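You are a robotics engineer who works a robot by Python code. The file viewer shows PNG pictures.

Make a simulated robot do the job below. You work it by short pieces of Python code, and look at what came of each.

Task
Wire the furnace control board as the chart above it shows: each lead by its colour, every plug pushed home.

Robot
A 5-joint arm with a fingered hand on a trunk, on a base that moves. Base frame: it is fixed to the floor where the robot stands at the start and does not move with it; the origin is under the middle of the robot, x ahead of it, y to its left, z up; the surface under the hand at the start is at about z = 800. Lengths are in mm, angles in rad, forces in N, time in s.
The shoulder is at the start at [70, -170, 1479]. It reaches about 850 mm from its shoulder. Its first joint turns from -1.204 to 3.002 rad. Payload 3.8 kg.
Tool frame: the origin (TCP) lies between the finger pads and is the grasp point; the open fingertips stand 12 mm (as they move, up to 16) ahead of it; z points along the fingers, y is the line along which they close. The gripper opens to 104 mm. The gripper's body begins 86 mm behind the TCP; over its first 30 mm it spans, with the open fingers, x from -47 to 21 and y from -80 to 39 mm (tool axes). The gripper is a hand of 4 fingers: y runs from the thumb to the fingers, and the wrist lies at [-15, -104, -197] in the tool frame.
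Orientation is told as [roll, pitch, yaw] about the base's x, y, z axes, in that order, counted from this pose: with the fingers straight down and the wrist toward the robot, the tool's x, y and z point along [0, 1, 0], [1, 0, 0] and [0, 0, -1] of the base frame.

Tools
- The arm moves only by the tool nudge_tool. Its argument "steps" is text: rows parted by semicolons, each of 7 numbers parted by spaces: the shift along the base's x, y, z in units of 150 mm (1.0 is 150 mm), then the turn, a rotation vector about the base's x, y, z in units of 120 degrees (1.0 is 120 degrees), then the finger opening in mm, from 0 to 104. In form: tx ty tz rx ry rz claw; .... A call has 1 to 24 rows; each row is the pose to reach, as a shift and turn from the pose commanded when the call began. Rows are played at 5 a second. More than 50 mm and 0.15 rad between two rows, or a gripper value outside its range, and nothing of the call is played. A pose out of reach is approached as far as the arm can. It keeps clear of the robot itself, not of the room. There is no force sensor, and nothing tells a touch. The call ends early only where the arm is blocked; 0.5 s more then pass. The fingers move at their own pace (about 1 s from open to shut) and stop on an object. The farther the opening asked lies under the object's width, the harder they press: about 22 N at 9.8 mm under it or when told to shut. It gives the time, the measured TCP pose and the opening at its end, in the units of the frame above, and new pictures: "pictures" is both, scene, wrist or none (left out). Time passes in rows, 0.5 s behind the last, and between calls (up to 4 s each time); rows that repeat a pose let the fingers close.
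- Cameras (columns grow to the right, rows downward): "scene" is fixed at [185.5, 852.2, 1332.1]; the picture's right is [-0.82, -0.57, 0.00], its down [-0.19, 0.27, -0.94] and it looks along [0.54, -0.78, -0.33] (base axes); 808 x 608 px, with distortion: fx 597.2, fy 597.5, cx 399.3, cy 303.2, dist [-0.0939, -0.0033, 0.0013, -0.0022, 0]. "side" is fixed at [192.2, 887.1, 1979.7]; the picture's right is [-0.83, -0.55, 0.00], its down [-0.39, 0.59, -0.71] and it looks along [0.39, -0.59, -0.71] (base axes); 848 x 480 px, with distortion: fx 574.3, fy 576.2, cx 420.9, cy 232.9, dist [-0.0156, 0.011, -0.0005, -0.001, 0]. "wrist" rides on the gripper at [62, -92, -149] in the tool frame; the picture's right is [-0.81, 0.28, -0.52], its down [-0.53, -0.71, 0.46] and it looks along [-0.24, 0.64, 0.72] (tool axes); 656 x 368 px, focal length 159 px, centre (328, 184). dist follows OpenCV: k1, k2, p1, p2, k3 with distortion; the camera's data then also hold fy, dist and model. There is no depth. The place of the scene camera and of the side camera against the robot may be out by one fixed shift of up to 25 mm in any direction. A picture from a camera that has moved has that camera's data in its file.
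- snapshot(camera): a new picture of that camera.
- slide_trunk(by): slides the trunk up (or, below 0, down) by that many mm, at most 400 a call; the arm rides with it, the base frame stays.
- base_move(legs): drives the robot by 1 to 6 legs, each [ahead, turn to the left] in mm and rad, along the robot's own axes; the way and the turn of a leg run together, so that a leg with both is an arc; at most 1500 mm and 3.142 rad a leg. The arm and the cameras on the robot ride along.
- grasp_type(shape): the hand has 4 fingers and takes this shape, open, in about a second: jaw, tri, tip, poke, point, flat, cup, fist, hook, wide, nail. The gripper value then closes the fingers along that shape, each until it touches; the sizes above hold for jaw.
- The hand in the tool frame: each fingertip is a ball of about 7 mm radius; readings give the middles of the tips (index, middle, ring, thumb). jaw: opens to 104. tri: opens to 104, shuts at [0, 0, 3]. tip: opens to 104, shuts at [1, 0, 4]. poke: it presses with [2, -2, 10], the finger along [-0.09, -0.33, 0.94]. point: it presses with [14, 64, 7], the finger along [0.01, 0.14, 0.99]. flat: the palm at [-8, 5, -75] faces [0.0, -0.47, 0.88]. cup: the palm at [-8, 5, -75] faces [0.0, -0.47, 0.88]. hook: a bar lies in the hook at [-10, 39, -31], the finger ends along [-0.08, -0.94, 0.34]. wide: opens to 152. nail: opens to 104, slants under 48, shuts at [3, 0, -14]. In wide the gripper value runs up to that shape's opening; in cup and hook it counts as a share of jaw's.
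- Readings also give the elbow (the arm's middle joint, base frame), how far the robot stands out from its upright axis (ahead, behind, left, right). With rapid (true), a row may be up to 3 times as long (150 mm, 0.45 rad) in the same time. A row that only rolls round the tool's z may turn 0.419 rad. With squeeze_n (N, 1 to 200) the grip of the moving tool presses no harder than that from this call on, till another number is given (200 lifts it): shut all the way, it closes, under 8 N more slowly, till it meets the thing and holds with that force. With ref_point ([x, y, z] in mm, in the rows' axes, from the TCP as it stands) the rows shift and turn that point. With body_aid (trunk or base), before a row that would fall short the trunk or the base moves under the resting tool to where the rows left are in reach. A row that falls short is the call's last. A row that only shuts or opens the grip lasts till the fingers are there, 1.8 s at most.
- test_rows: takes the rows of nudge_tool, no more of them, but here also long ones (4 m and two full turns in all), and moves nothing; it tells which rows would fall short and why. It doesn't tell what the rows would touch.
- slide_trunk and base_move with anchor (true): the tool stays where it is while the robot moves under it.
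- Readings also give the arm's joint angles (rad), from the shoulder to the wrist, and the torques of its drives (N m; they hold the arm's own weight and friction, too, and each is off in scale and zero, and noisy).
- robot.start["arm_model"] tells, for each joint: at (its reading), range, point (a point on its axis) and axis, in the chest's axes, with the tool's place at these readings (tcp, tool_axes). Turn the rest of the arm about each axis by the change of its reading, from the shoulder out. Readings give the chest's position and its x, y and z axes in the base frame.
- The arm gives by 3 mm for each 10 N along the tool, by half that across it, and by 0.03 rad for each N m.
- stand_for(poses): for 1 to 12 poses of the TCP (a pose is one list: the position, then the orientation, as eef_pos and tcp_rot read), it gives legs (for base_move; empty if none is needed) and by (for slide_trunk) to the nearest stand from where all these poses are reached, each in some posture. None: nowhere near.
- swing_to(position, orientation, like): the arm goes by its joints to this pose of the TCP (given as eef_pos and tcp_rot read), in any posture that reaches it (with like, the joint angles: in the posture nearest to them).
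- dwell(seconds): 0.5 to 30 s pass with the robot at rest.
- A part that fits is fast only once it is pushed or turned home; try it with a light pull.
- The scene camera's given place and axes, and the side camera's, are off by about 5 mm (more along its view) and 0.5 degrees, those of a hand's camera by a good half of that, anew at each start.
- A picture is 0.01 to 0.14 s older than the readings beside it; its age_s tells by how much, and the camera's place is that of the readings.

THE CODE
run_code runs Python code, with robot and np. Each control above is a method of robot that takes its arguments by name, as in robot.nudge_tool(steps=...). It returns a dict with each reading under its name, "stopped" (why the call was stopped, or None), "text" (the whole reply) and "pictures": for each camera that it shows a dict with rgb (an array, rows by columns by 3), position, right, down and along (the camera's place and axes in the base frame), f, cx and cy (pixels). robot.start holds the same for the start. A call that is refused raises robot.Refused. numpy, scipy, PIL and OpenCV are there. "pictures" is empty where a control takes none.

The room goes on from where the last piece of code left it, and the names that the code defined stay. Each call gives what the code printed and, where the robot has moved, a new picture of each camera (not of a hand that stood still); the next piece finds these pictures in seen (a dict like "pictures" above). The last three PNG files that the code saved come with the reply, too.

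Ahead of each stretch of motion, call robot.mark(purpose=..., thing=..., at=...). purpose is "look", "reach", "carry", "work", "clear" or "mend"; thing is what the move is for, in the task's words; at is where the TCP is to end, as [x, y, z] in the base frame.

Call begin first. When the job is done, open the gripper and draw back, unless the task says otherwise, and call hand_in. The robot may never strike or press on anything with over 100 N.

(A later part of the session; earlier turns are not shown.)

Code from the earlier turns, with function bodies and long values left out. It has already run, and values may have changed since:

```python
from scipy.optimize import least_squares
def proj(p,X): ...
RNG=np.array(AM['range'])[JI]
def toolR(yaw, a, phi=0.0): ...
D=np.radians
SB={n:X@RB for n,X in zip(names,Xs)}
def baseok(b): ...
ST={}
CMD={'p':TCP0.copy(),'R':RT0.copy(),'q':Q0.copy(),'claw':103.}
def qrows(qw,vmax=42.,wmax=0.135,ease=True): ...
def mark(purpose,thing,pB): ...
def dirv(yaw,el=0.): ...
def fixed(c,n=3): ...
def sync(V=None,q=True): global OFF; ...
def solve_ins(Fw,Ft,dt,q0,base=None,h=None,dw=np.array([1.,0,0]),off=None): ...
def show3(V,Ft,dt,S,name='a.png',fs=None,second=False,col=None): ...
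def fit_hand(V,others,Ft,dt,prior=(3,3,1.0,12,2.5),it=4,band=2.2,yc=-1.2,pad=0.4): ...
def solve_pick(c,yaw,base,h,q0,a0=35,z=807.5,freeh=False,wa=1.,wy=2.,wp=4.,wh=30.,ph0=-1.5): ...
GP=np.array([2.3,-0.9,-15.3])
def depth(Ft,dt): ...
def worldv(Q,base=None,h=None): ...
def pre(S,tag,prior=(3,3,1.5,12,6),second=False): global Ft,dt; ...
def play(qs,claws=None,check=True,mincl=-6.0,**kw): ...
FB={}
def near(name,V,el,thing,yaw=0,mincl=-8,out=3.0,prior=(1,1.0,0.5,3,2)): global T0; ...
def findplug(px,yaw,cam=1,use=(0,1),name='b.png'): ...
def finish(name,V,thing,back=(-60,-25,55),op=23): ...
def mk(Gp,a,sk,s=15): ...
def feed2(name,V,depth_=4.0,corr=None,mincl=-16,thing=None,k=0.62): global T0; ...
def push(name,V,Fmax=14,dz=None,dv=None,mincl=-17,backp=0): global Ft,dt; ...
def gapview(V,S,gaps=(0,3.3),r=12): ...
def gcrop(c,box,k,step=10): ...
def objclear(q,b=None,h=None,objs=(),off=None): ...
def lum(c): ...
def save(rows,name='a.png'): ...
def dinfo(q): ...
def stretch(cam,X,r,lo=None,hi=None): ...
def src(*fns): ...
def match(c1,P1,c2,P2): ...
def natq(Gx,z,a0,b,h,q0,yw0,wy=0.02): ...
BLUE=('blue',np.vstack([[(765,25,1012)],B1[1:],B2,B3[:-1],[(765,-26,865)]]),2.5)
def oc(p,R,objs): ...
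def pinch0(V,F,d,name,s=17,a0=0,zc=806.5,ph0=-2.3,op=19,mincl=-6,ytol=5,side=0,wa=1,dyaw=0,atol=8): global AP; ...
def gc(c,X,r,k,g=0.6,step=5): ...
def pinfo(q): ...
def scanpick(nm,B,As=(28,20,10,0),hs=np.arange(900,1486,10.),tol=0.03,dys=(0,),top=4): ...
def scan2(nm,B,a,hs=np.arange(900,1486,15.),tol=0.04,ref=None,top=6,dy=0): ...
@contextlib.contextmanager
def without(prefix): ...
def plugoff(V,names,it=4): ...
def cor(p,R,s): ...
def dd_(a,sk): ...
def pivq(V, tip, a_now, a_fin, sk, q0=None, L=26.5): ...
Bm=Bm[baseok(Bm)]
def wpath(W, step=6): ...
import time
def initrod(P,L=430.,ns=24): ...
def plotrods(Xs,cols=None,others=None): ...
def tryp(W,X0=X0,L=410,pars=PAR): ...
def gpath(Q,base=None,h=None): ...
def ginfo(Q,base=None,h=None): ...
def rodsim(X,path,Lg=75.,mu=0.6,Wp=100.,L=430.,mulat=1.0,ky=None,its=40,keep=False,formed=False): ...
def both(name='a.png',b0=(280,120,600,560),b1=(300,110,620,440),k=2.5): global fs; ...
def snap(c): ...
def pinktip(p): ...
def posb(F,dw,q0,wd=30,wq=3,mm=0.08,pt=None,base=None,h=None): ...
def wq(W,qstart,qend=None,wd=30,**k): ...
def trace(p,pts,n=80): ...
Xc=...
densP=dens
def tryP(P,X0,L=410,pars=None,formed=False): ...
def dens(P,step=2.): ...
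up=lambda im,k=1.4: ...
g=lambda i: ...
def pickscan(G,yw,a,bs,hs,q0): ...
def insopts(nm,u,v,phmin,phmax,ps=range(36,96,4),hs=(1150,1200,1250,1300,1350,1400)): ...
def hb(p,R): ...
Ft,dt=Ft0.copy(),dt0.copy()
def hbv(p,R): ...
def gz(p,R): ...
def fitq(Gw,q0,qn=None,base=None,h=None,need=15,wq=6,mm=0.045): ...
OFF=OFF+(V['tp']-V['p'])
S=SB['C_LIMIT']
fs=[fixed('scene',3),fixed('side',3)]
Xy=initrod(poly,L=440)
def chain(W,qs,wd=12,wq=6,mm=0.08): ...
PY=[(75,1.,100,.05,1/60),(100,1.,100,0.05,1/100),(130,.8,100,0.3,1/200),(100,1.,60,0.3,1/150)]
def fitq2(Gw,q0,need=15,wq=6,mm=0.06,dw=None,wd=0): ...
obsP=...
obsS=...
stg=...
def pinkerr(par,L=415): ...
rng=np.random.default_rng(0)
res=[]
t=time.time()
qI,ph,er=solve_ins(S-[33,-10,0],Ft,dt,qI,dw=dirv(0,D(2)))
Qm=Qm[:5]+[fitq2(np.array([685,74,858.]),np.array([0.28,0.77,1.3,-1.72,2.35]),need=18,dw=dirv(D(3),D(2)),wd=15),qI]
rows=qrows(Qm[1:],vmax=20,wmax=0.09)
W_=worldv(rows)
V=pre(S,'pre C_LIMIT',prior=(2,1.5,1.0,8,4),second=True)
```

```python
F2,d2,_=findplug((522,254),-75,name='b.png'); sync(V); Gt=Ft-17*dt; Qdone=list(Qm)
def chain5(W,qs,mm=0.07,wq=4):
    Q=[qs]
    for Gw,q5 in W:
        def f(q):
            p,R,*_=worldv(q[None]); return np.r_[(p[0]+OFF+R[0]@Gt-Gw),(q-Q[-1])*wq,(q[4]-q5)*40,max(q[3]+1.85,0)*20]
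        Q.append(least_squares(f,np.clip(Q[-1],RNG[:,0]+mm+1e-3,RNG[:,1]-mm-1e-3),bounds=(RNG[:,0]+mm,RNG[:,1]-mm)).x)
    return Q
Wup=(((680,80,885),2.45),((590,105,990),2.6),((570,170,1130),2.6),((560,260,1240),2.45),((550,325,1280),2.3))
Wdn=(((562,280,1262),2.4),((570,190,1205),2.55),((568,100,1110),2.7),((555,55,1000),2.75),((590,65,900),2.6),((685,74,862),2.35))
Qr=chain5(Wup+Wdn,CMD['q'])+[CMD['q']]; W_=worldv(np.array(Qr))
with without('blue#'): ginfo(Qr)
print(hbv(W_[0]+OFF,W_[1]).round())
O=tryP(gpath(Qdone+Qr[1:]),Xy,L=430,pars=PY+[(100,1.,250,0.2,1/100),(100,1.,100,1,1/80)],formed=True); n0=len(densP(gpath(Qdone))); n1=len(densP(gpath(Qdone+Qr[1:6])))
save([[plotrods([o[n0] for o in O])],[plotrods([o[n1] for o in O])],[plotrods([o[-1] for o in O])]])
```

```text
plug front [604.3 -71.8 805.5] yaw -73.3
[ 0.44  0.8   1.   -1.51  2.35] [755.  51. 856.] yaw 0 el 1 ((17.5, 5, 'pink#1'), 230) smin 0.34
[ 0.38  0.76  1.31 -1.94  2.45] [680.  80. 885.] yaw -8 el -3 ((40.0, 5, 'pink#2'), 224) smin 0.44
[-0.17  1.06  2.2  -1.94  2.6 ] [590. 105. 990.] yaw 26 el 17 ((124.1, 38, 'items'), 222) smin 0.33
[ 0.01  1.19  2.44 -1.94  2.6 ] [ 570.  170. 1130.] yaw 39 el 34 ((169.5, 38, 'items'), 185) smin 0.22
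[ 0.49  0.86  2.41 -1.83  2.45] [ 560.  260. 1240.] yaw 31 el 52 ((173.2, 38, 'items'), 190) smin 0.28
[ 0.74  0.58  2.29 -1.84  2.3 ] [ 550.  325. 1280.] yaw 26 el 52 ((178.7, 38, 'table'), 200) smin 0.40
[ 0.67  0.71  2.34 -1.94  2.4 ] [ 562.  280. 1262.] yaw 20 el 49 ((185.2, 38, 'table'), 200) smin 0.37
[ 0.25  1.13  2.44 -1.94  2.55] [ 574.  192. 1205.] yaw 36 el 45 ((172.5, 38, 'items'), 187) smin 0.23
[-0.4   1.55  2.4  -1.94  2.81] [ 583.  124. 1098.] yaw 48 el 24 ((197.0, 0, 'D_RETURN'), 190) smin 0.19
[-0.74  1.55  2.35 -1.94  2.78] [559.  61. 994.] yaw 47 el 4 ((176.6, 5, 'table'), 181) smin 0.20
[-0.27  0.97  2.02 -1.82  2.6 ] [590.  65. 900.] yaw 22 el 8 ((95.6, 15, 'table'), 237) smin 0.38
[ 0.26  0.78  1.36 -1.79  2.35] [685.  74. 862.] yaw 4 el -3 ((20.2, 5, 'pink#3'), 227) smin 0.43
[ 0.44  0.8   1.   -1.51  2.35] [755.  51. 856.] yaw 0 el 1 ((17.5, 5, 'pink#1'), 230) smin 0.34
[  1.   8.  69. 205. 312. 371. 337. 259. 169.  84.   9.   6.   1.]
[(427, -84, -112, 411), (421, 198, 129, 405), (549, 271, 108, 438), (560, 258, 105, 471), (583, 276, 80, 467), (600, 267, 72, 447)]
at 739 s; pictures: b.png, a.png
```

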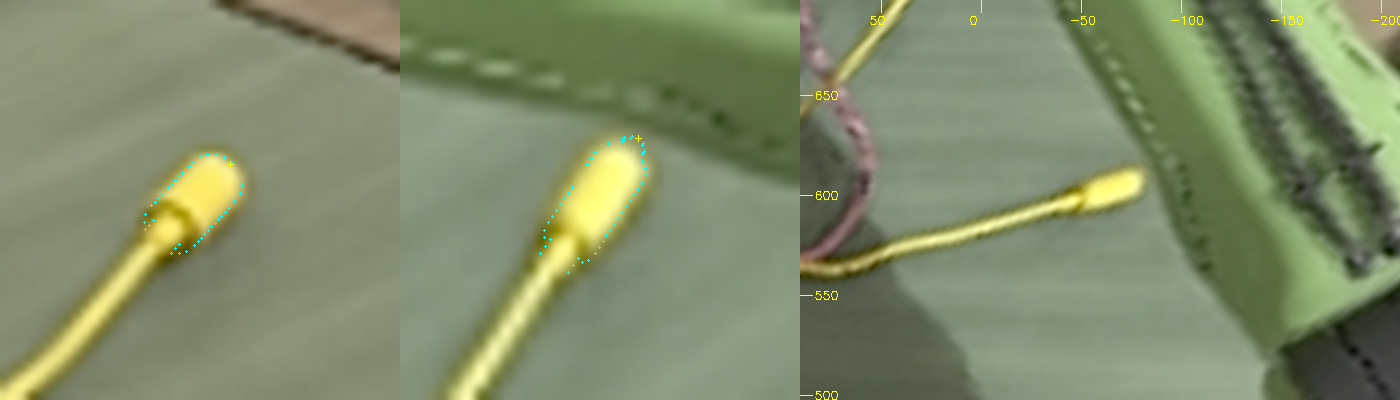

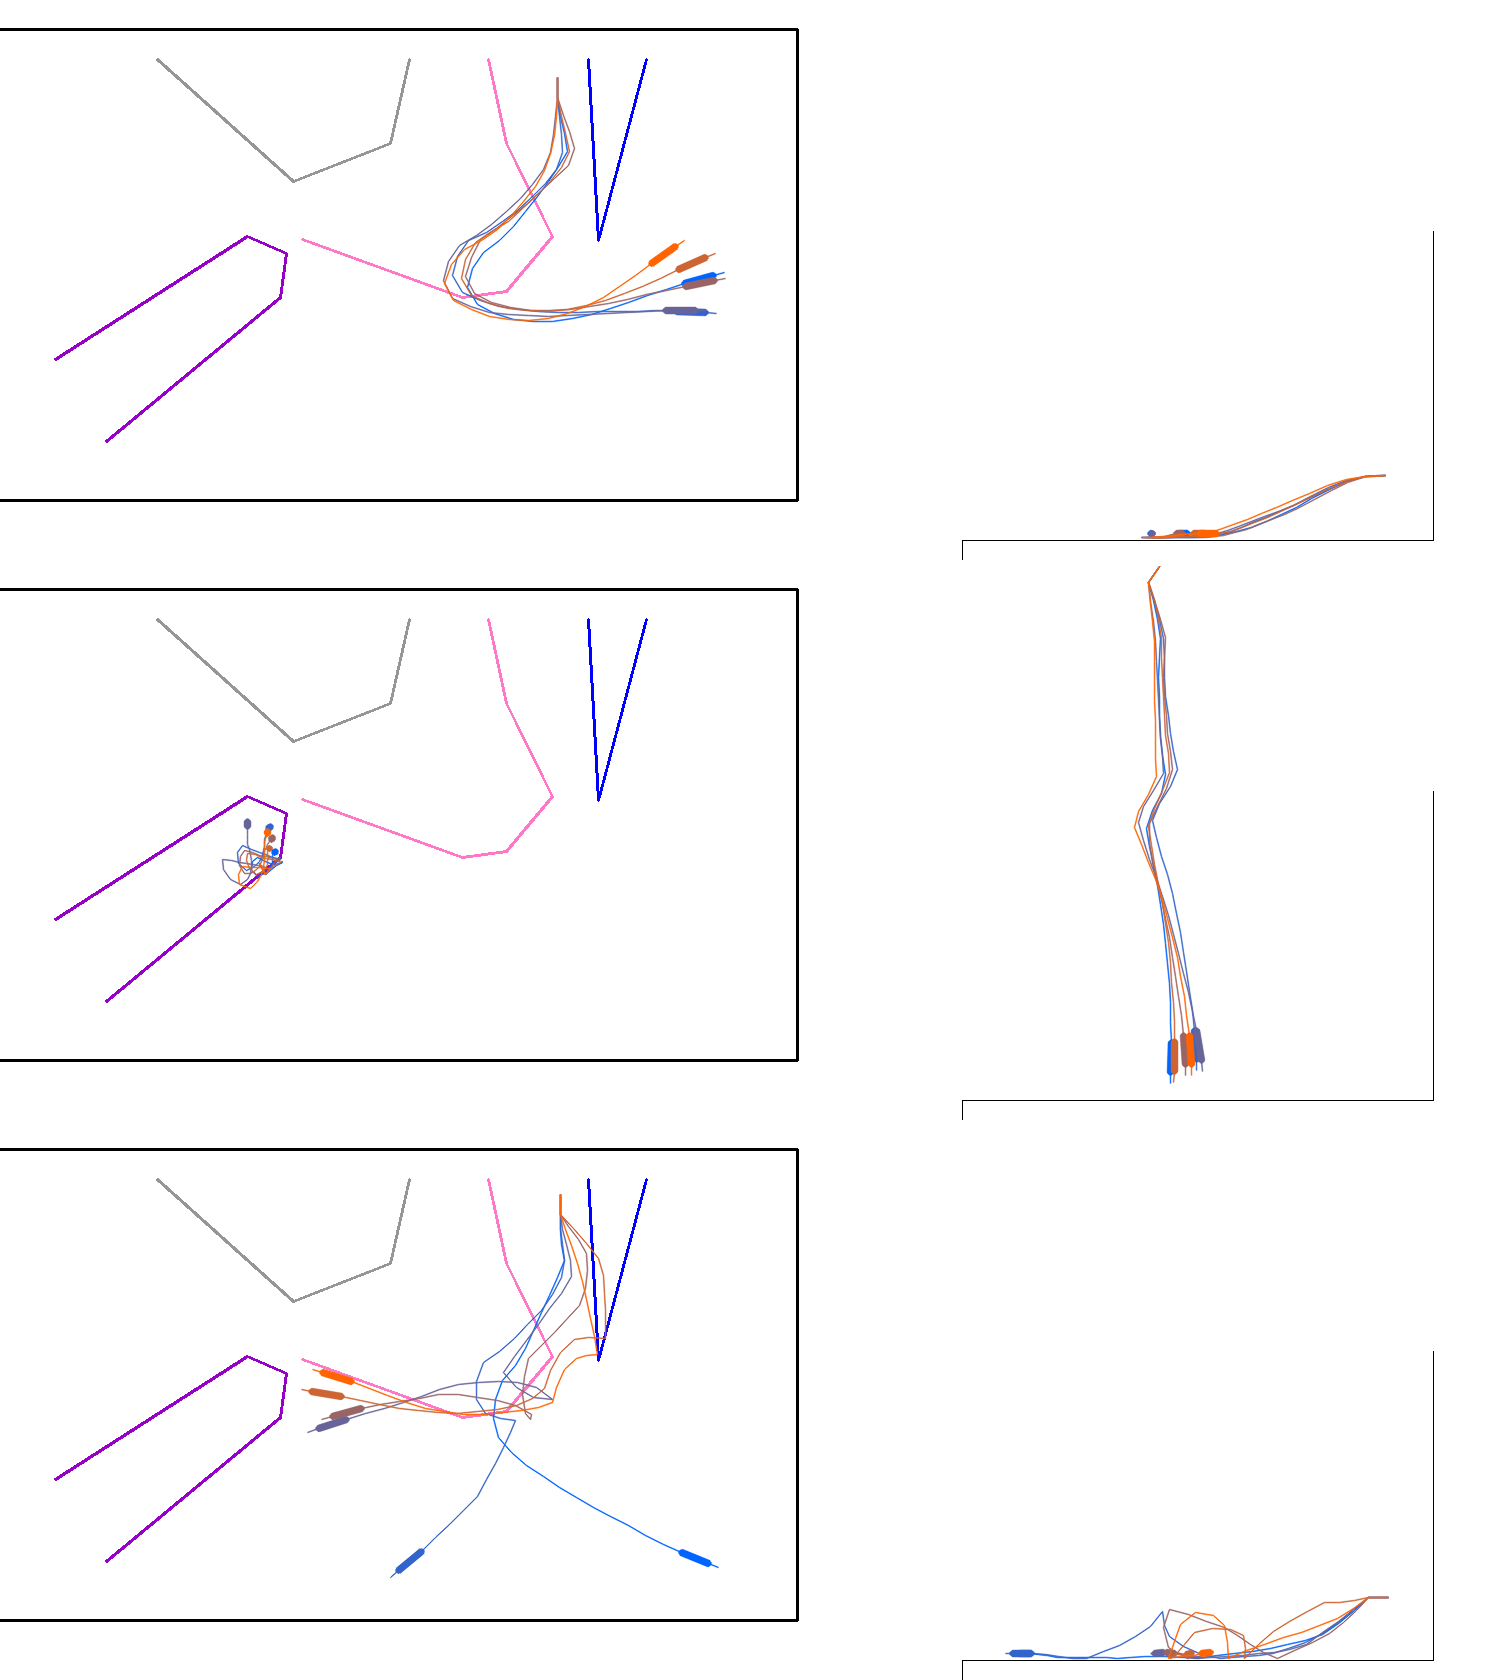

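```python
for nm,(Fx,yx) in dict(now=(F2,-74),later=(np.array([597,-62,805.5]),-82)).items():
    dx=dirv(D(yx),0); Gx=Fx-17*dx; print(nm,[(a,int(hb(Gx+[0,0,0.7]-toolR(D(yx),D(a),D(-1.5))@GP,toolR(D(yx),D(a),D(-1.5))))) for a in (-15,-10,-5,0,5,10,15,20,25)])
FB['ylater']=(np.array([597,-62,805.5]),dirv(D(-82),0))
Bs=np.array([[-54,70,D(p)] for p in range(0,100,3)]); Bs=Bs[baseok(Bs)]; ref=ST['base']
with without('blue#'):
    for a in (-10,0,10): f=scan2('ylater',Bs,a,ref=ref,top=3)
    for a in (0,10): f=scan2('ylater',Bm,a,ref=ref,top=4)
print(Bm.min(0),Bm.max(0),len(Bm))
```

```text
now [(-15, 19), (-10, 11), (-5, 0), (0, -14), (5, -28), (10, -39), (15, -39), (20, -31), (25, -24)]
later [(-15, 18), (-10, 9), (-5, 1), (0, -10), (5, -25), (10, -39), (15, -45), (20, -32), (25, -19)]
ylater tilt -10 n 0
ylater tilt 0 n 0
ylater tilt 10 n 0
ylater tilt 0 n 230
     [  40. -300.   65.] 1005.0 [-1.    2.47  1.11  1.53  0.52] smin 0.41 cl 3
     [  60. -340.   70.] 1020.0 [-1.    2.42  1.13  1.48  0.57] smin 0.42 cl 3
     [  80. -400.   75.] 900.0 [-0.82  2.45  1.    1.72  0.75] smin 0.38 cl 3
     [  40. -400.   80.] 990.0 [-1.03  2.29  0.84  1.69  0.61] smin 0.42 cl 3
ylater tilt 10 n 67
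     [  80. -420.   80.] 960.0 [-1.03  2.42  0.86  1.76  0.79] smin 0.37 cl 3
     [ 160. -460.   85.] 1005.0 [-0.97  2.41  1.15  1.49  0.89] smin 0.44 cl 3
     [ 140. -480.   90.] 1020.0 [-1.05  2.31  0.98  1.57  0.86] smin 0.45 cl 3
     [ 180. -480.   90.] 1035.0 [-1.    2.33  1.17  1.42  0.9 ] smin 0.47 cl 3
[-120.    -520.       0.349] [200.    300.      2.618] 13066
at 739 s; pictures: none, as the robot has not moved
```

```python
with without('blue#'): V=near('C_LIMIT',V,1.5,'yellow plug into CONTROL LIMIT',out=3.8,prior=(1,1.0,0.6,3,2))
fs=show3(V,Ft,dt,S,second=True)
```

```text
[ 0.49  0.81  0.92 -1.45  2.32] ((16.0, 1, 'C_DAMPER'), 233)
t 740.2 stop None | tcp [775.3  44.1 854.9] meas-cmd [-1.3  1.1  1.5] [-0.002 -0.001  0.002] open 5.7 | base [-53.9  70.3  55.2] h 1242.4 | q [ 0.485  0.813  0.923 -1.456  2.321] dq [-0.005  0.001  0.008 -0.005  0.003]
view 2 holes rms 0.02 dx [-0.98  -1.451  0.536 -0.001  0.001 -0.001] tcp [774.9  42.6 854.6] vs reading [-0.5 -1.5 -0.3]
in hand: moved [0.4 0.6 0.4 1.4 1.9] sd [0.2 0.6 0.4 1.9 1.2] | s=-15 pt [ 4.  -1.3 -8.8] tilt 30.4 skew 2.5
pinch at s=-18.2, plug axis 4.9 mm beyond the tips
pin tip - hole [-3.71 -1.7   0.96] dir [ 1.    -0.03   0.002] tips [[4.0, 8.7, -13.2], [3.6, -14.2, -16.0]] torque [ 8.35 15.03  3.16  0.27  0.04]
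holes ['D_FEED', 'C_LIMIT']
pin tip - hole [-3.71 -1.7   0.96] dir [ 1.    -0.03   0.002] tips [[4.0, 8.7, -13.2], [3.6, -14.2, -16.0]] torque [ 8.35 15.03  3.16  0.27  0.04]
at 740 s; pictures: scene, wrist, side, a.png
```

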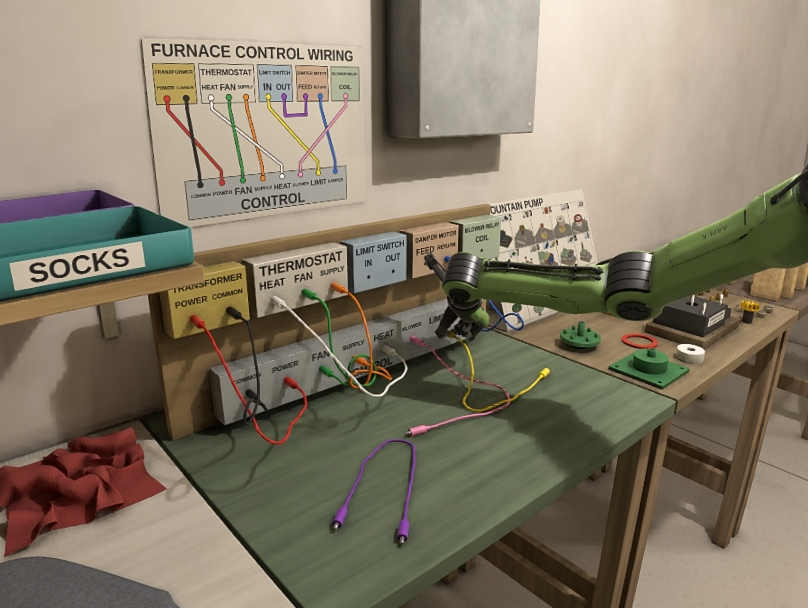

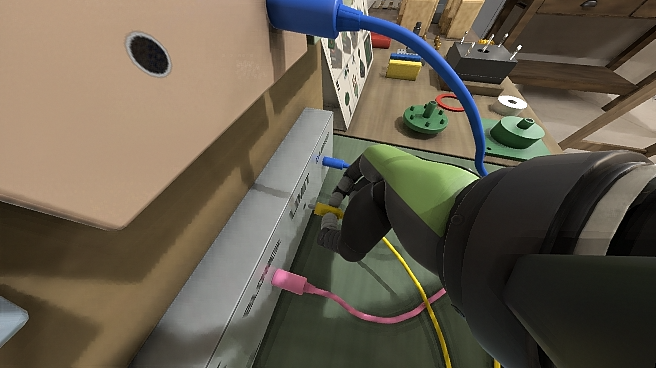

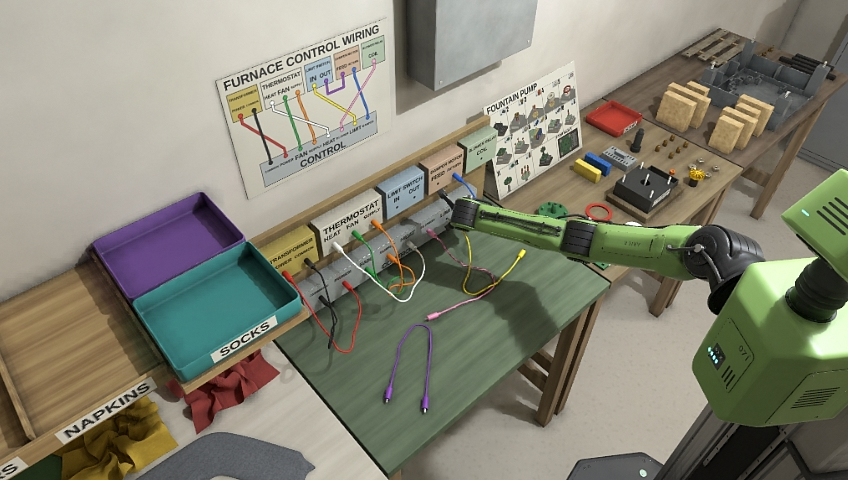

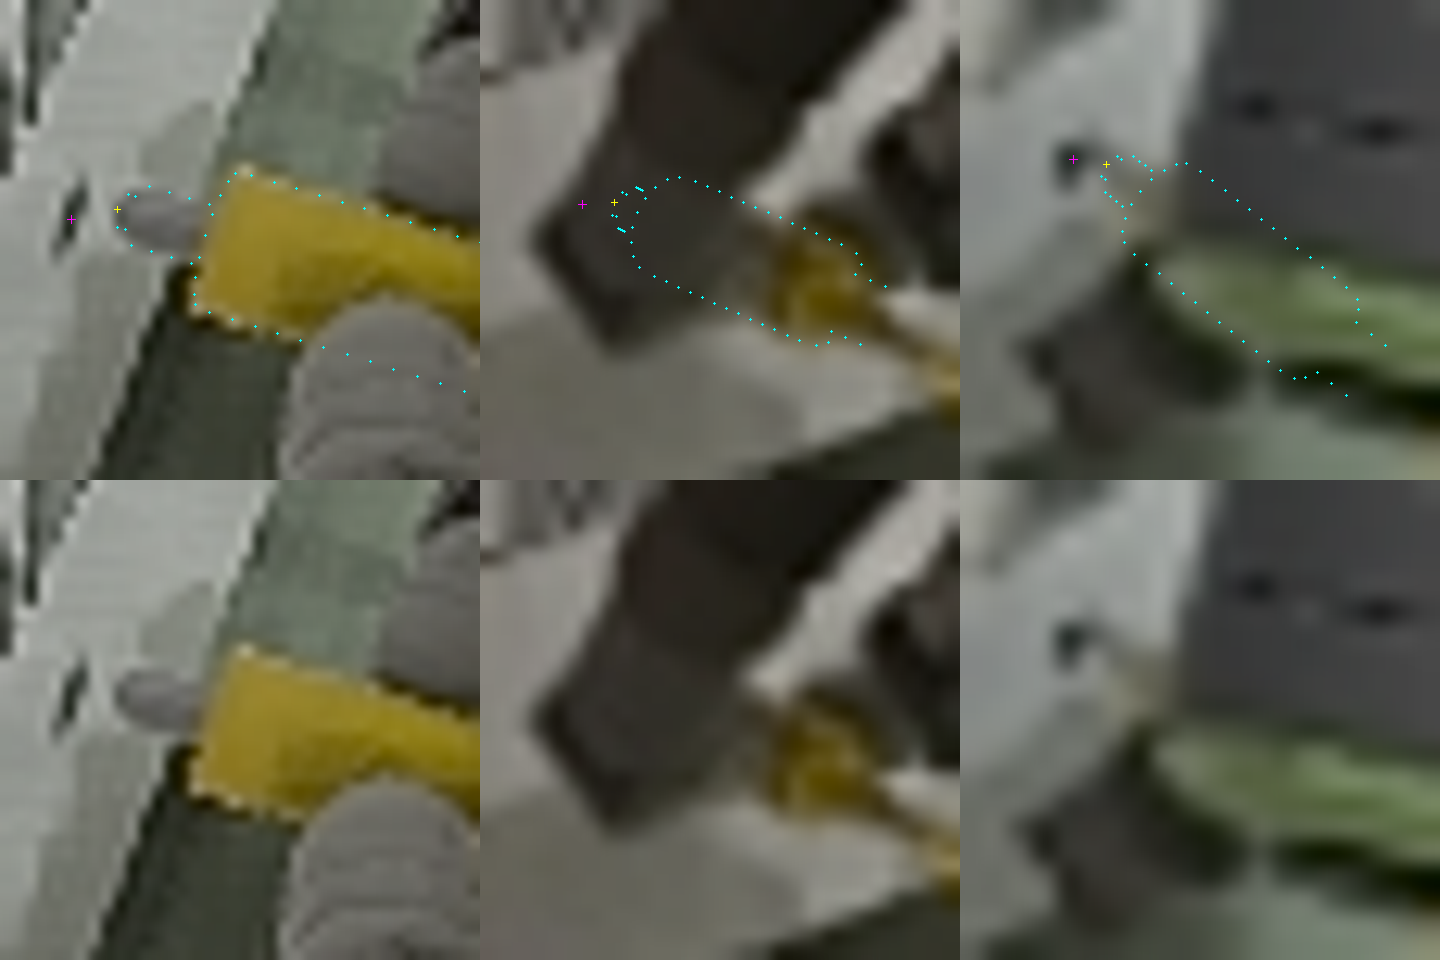

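```python
Ft,dt=fit_hand(V,[],*mk([4.4,-2.2,-11.0],30,1.5),prior=(2,0.15,0.8,1.5,2)); print(depth(Ft,dt)); fs=show3(V,Ft,dt,S)
```

```text
in hand: moved [ 0.4  0.  -0.4  2.6  2.3] sd [0.2 0.2 0.1 2.5 1.5] | s=-15 pt [  4.7  -2.6 -10.8] tilt 32.6 skew 3.8
pinch at s=-17.9, plug axis 2.7 mm beyond the tips
pin tip - hole [-4.14 -1.17  2.15] dir [ 0.998 -0.047 -0.039] tips [[4.0, 8.7, -13.2], [3.6, -14.2, -16.0]] torque [ 8.35 15.03  3.16  0.27  0.04]
at 740 s; pictures: a.png
```

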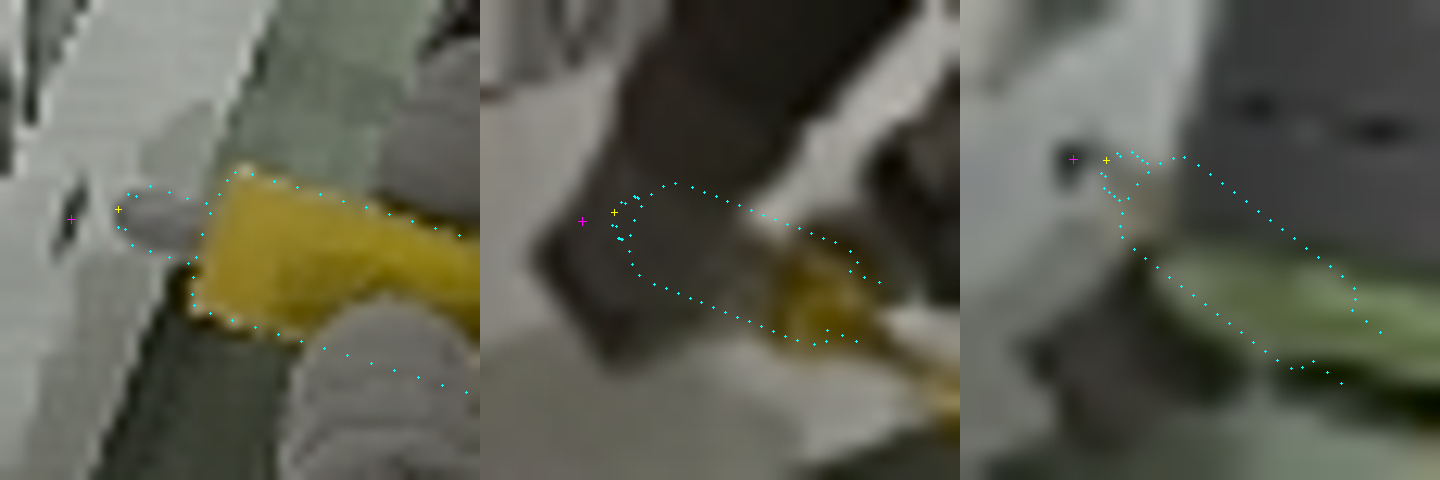

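```python
Ft,dt=mk([4.4,-2.2,-10.3],31,2.5)
with without('blue#'): V=feed2('C_LIMIT',V,corr=(4.0,1.1,-1.8))
```

```text
t 741.5 stop None | tcp [783.2  44.4 853.3] meas-cmd [-1.   0.1  1.9] [ 0.    -0.003 -0.008] open 6.2 | base [-55.9  70.7  55.2] h 1241.4 | q [ 0.531  0.808  0.85  -1.407  2.314] dq [-0.006 -0.     0.01  -0.008  0.012]
view 1 holes rms 0.00 dx [-0.303 -0.51   0.013 -0.     0.    -0.   ] tcp [781.6  44.1 852.9] vs reading [-1.6 -0.3 -0.4]
gap 8.3 yaw -1.1 pitch -1.4 [ 0.1 -0.1] sd [0.2 0.7 1.2]
camera to face 43 in tool [  3.5  -1.7 -10.5] [0.85 0.03 0.53]
force [3.7 0.7 0.2] [[4.0, 8.7, -13.2], [2.0, -13.2, -15.0]]
at 741 s; pictures: scene, wrist, side, a.png
```

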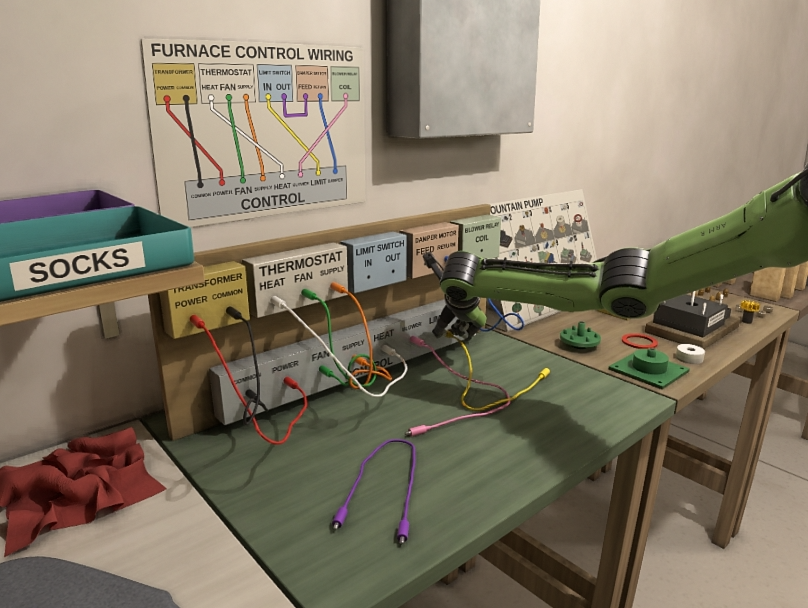

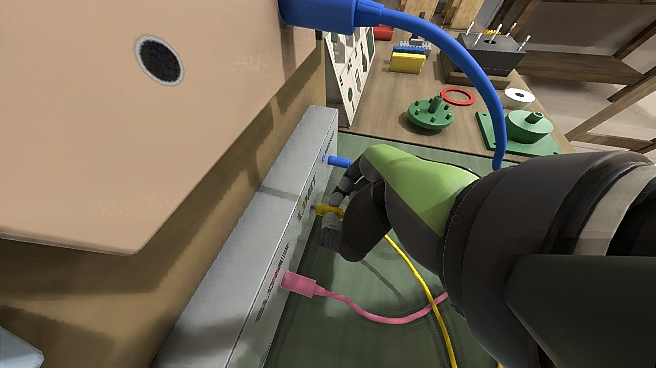

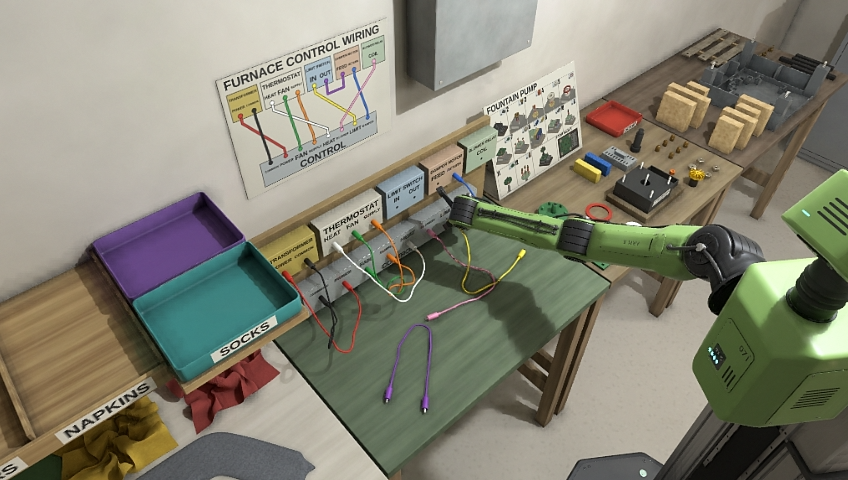

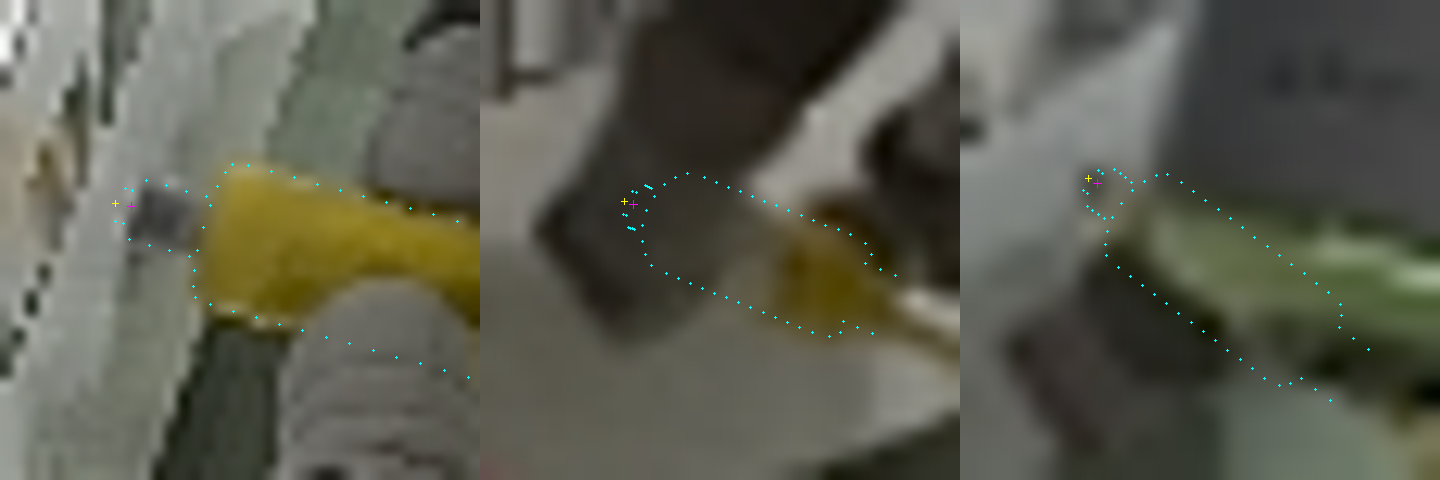

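```python
with without('blue#'): V=push('C_LIMIT',V,Fmax=14,dz=1.8)
save([[gapview(V,S)]],'b.png')
```

```text
push [13.9  0.5  1.8]
t 742.6 stop None | tcp [791.2  44.  853.3] meas-cmd [-6.7 -1.7 -3.5] [-0.003  0.003 -0.013] open 5.5 | base [-57.2  71.4  55.2] h 1242.8 | q [ 0.602  0.805  0.742 -1.344  2.288] dq [-0.015 -0.003  0.018 -0.019  0.017]
view 0 holes rms 0.00 dx [0. 0. 0. 0. 0. 0.] tcp [791.7  44.8 853.3] vs reading [ 0.5  0.8 -0. ]
gap 1.9 yaw -2.2 pitch -4.0 [-0.  -0.2] sd [0.3 0.9 1.7]
camera to face 32 in tool [  0.5  -1.5 -12.5] [0.83 0.05 0.56]
force [19.3  1.6 -0.7] [[4.0, 8.7, -13.2], [1.5, -12.2, -15.8]]
at 743 s; pictures: scene, wrist, side, a.png, b.png
```

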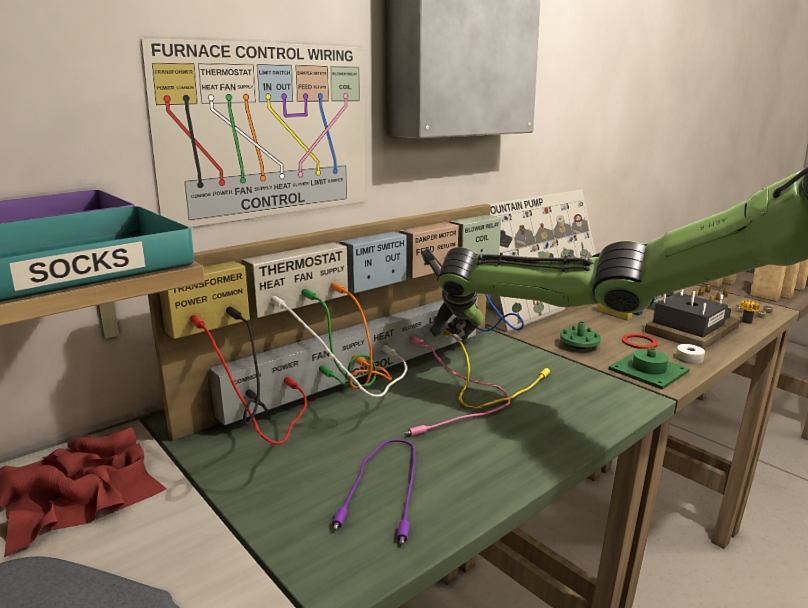

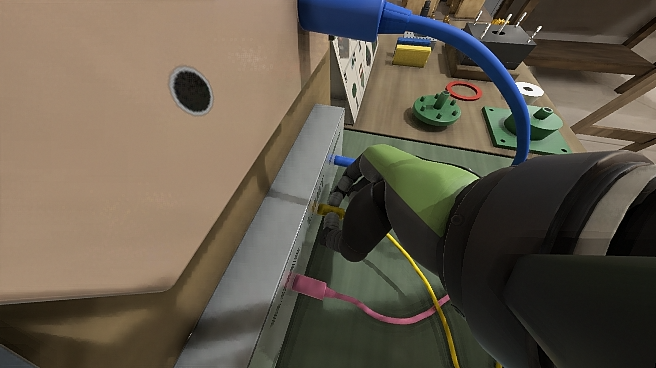

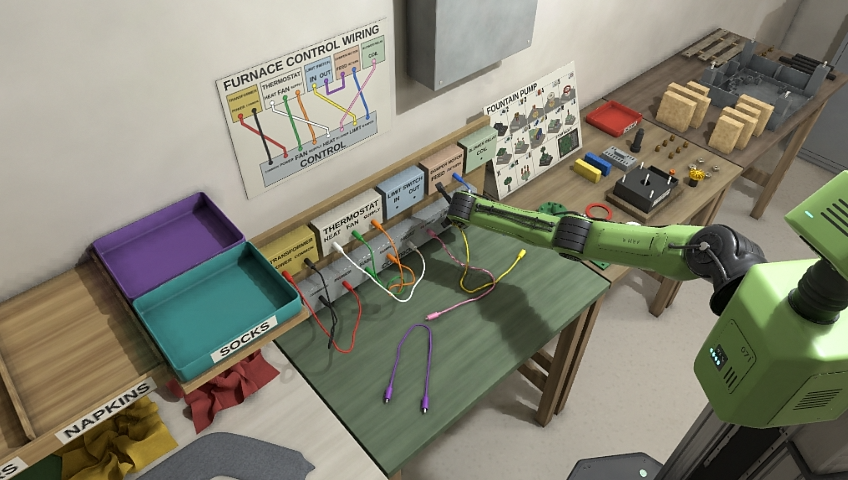

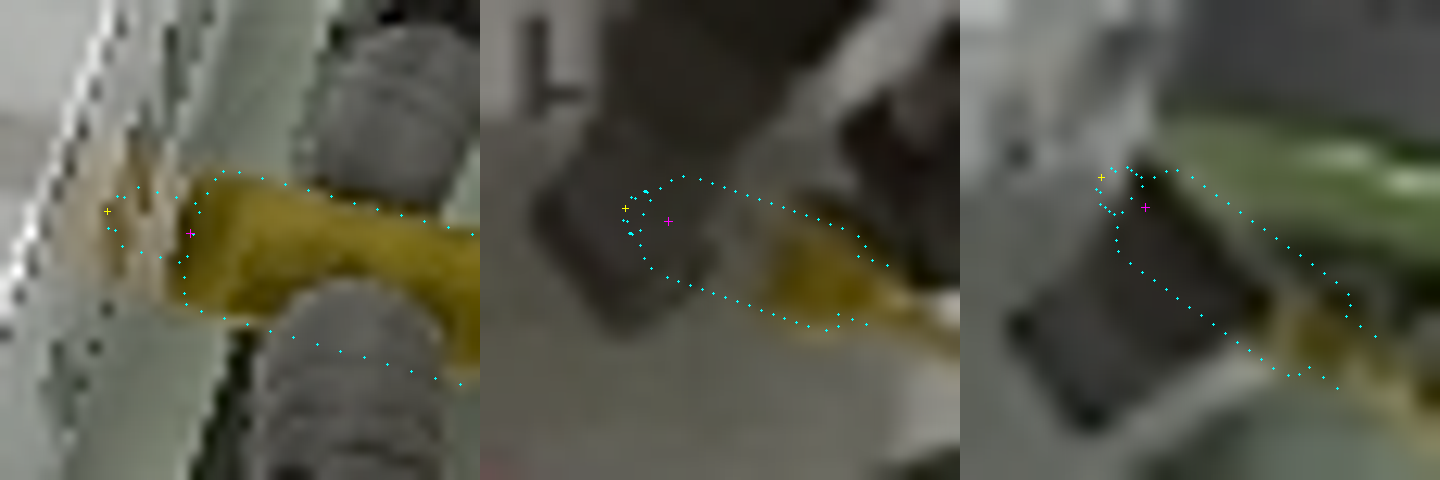

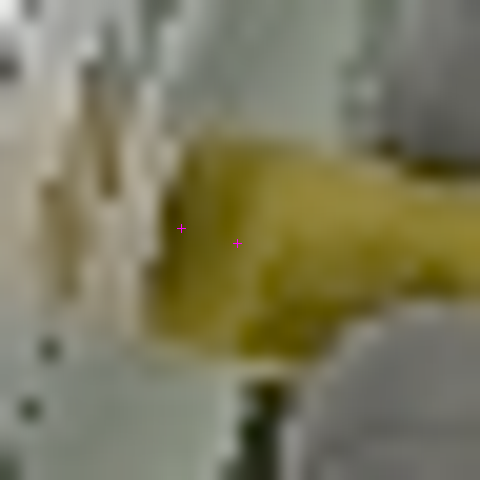

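```python
with without('blue#'): V=finish('C_LIMIT',V,'yellow plug in CONTROL LIMIT',back=(-65,32,42))
```

```text
t 743.7 stop None | tcp [789.4  44.4 852.3] meas-cmd [ 0.3 -0.2  1.9] [ 0.003 -0.004 -0.004] open 4.9 | base [-53.5  71.2  55.2] h 1242.7 | q [ 0.553  0.81   0.813 -1.381  2.302] dq [ 0.001  0.002  0.001 -0.002  0.004]
view 0 holes rms 0.00 dx [0. 0. 0. 0. 0. 0.] tcp [789.7  45.2 851. ] vs reading [ 0.2  0.8 -1.3]
gap 0.2 yaw -3.4 pitch -2.0 [ 0.8 -1.8] sd [0.3 1.3 3. ]
pull force [-8.8 -1.   1.4]
t 746.2 stop None | tcp [720.4  73.5 895.1] meas-cmd [-1.4 -1.7  3.5] [-0.003 -0.    -0.007] open 23.4 | base [-55.6  71.2  55.2] h 1241.8 | q [ 0.382  0.81   1.29  -1.796  2.365] dq [-0.004  0.003  0.011 -0.015  0.006]
view 2 holes rms 0.01 dx [-0.262 -1.101 -0.082 -0.     0.     0.   ] tcp [721.   74.2 894.3] vs reading [ 0.6  0.6 -0.8]
gap 0.8 yaw 0.3 pitch 3.7 [-0.4  0.1] sd [0.2 0.7 1.2]
camera to face 99 in tool [43.  33.6 57.6] [ 0.9  -0.01  0.43]
at 747 s; pictures: scene, wrist, side, a.png
```

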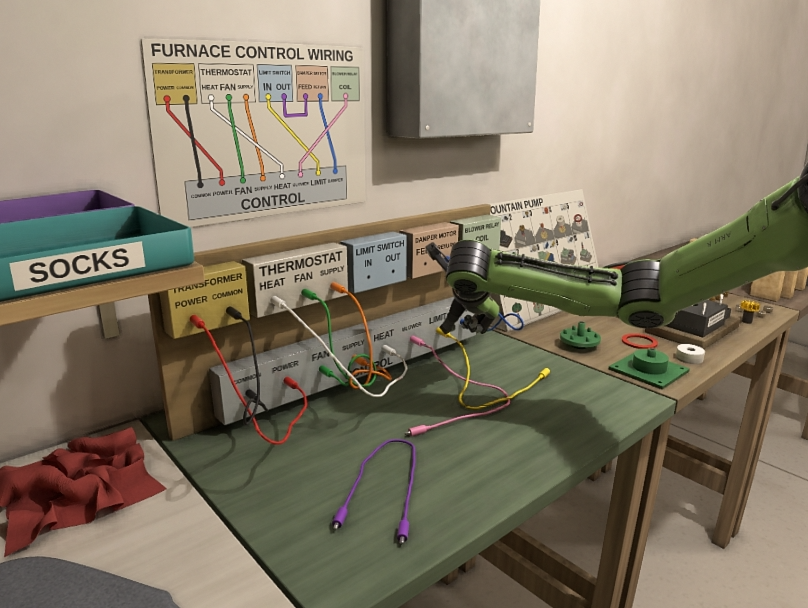

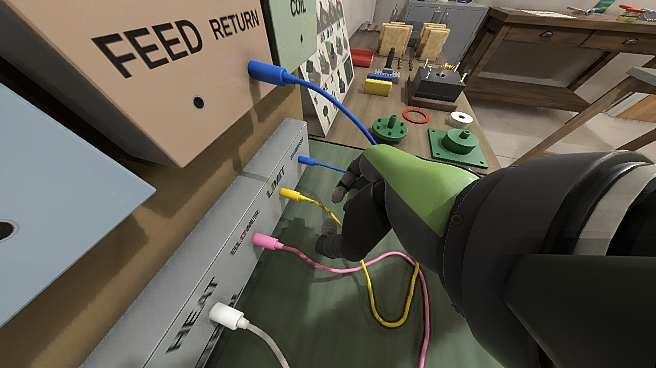

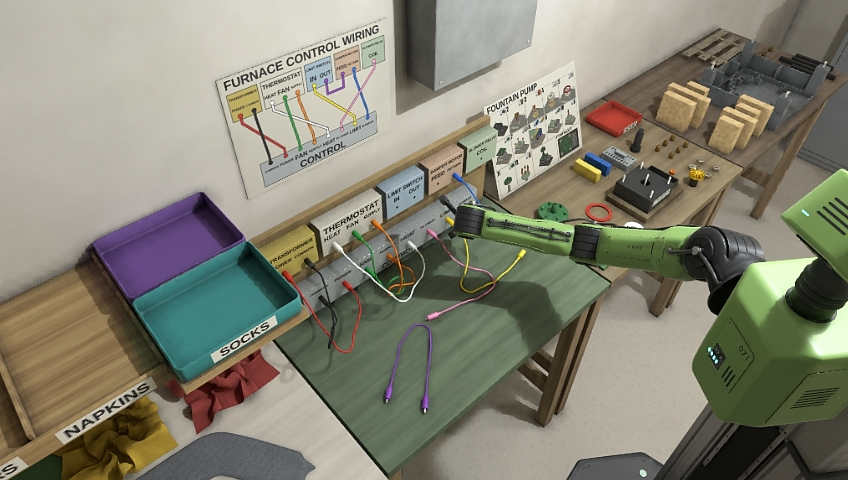

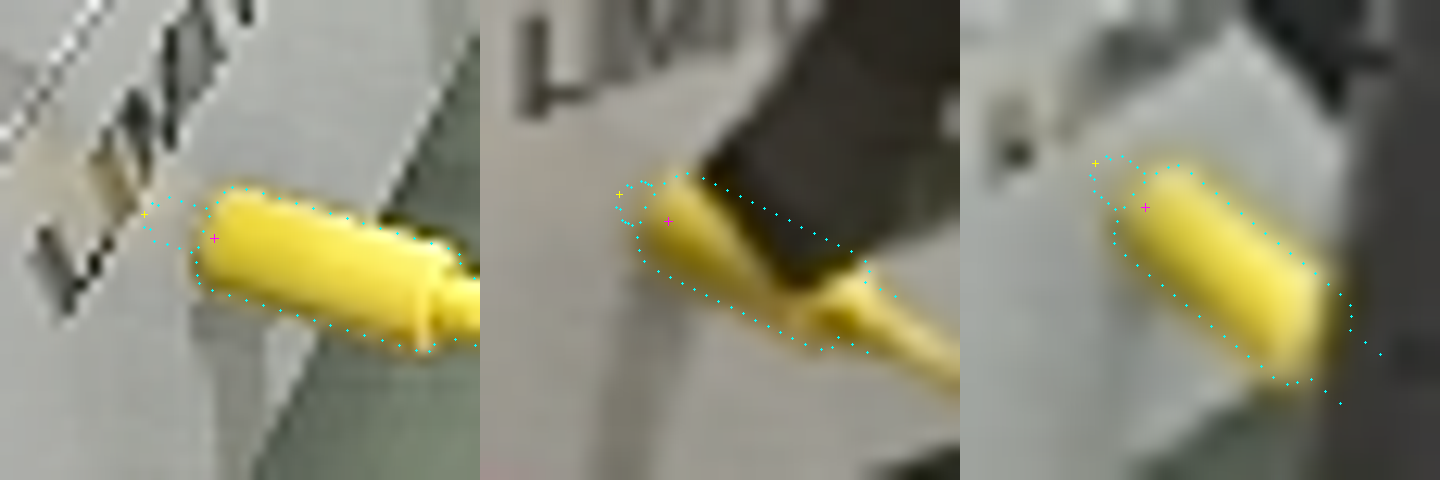

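```python
fs=[fixed('scene',5),fixed('side',5)]
save([[gcrop(V['cam'],(340,235,450,345),6,10),gcrop(fs[0],(440,350,560,430),7,10)[:660] if False else np.pad(gcrop(fs[0],(440,350,560,430),7,10),((0,100),(0,0),(0,0)))]])
F2,d2,_=findplug((522,254),-75,name='b.png'); FB['yellow2']=(F2,d2); G=F2-15*d2
for h in (1243,1280,1210):
  for yx in (-25,-35,-45,-55):
    o=[]
    for a in (5,15,25):
        q,_,e,er=solve_pick(G-OFF,D(yx),ST['base'],h,np.array([0.3,0.75,1.1,-1.9,2.9]),a0=a,z=806.2,wa=2,wy=1.5); W_=worldv(q[None],ST['base'],h); o.append('tilt %.0f yaw %.0f ph %.0f blue %.0f'%(e[0],yx+e[1],e[2],hbv(W_[0],W_[1])[0]))
    print(h,yx,o)
```

```text
plug front [603.8 -71.9 805.5] yaw -75.2
1243 -25 ['tilt 30 yaw -23 ph -11 blue 16', 'tilt 34 yaw -25 ph -8 blue 16', 'tilt 38 yaw -25 ph -5 blue 18']
1243 -35 ['tilt 32 yaw -26 ph -9 blue 15', 'tilt 36 yaw -29 ph -7 blue 13', 'tilt 38 yaw -32 ph -5 blue 12']
1243 -45 ['tilt 35 yaw -28 ph -8 blue 14', 'tilt 37 yaw -32 ph -5 blue 12', 'tilt 38 yaw -32 ph -5 blue 12']
1243 -55 ['tilt 37 yaw -31 ph -6 blue 13', 'tilt 38 yaw -32 ph -5 blue 12', 'tilt 38 yaw -32 ph -5 blue 12']
1280 -25 ['tilt 25 yaw -22 ph -10 blue 11', 'tilt 30 yaw -23 ph -7 blue 9', 'tilt 34 yaw -24 ph -4 blue 10']
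1280 -35 ['tilt 25 yaw -34 ph -11 blue 4', 'tilt 31 yaw -33 ph -7 blue 8', 'tilt 34 yaw -34 ph -4 blue 5']
1280 -45 ['tilt 9 yaw -47 ph -9 blue -31', 'tilt 17 yaw -55 ph -7 blue -26', 'tilt 33 yaw -41 ph -6 blue 5']
1280 -55 ['tilt 14 yaw -52 ph -8 blue -28', 'tilt 20 yaw -58 ph -5 blue -23', 'tilt 22 yaw -61 ph -4 blue -22']
1210 -25 ['tilt 36 yaw -16 ph -10 blue 31', 'tilt 40 yaw -19 ph -7 blue 30', 'tilt 42 yaw -21 ph -5 blue 28']
1210 -35 ['tilt 38 yaw -18 ph -8 blue 30', 'tilt 41 yaw -20 ph -6 blue 29', 'tilt 42 yaw -22 ph -5 blue 28']
1210 -45 ['tilt 40 yaw -20 ph -7 blue 29', 'tilt 42 yaw -22 ph -5 blue 28', 'tilt 42 yaw -22 ph -5 blue 28']
1210 -55 ['tilt 42 yaw -21 ph -6 blue 28', 'tilt 42 yaw -22 ph -5 blue 28', 'tilt 42 yaw -22 ph -5 blue 28']
at 747 s; pictures: a.png, b.png
```

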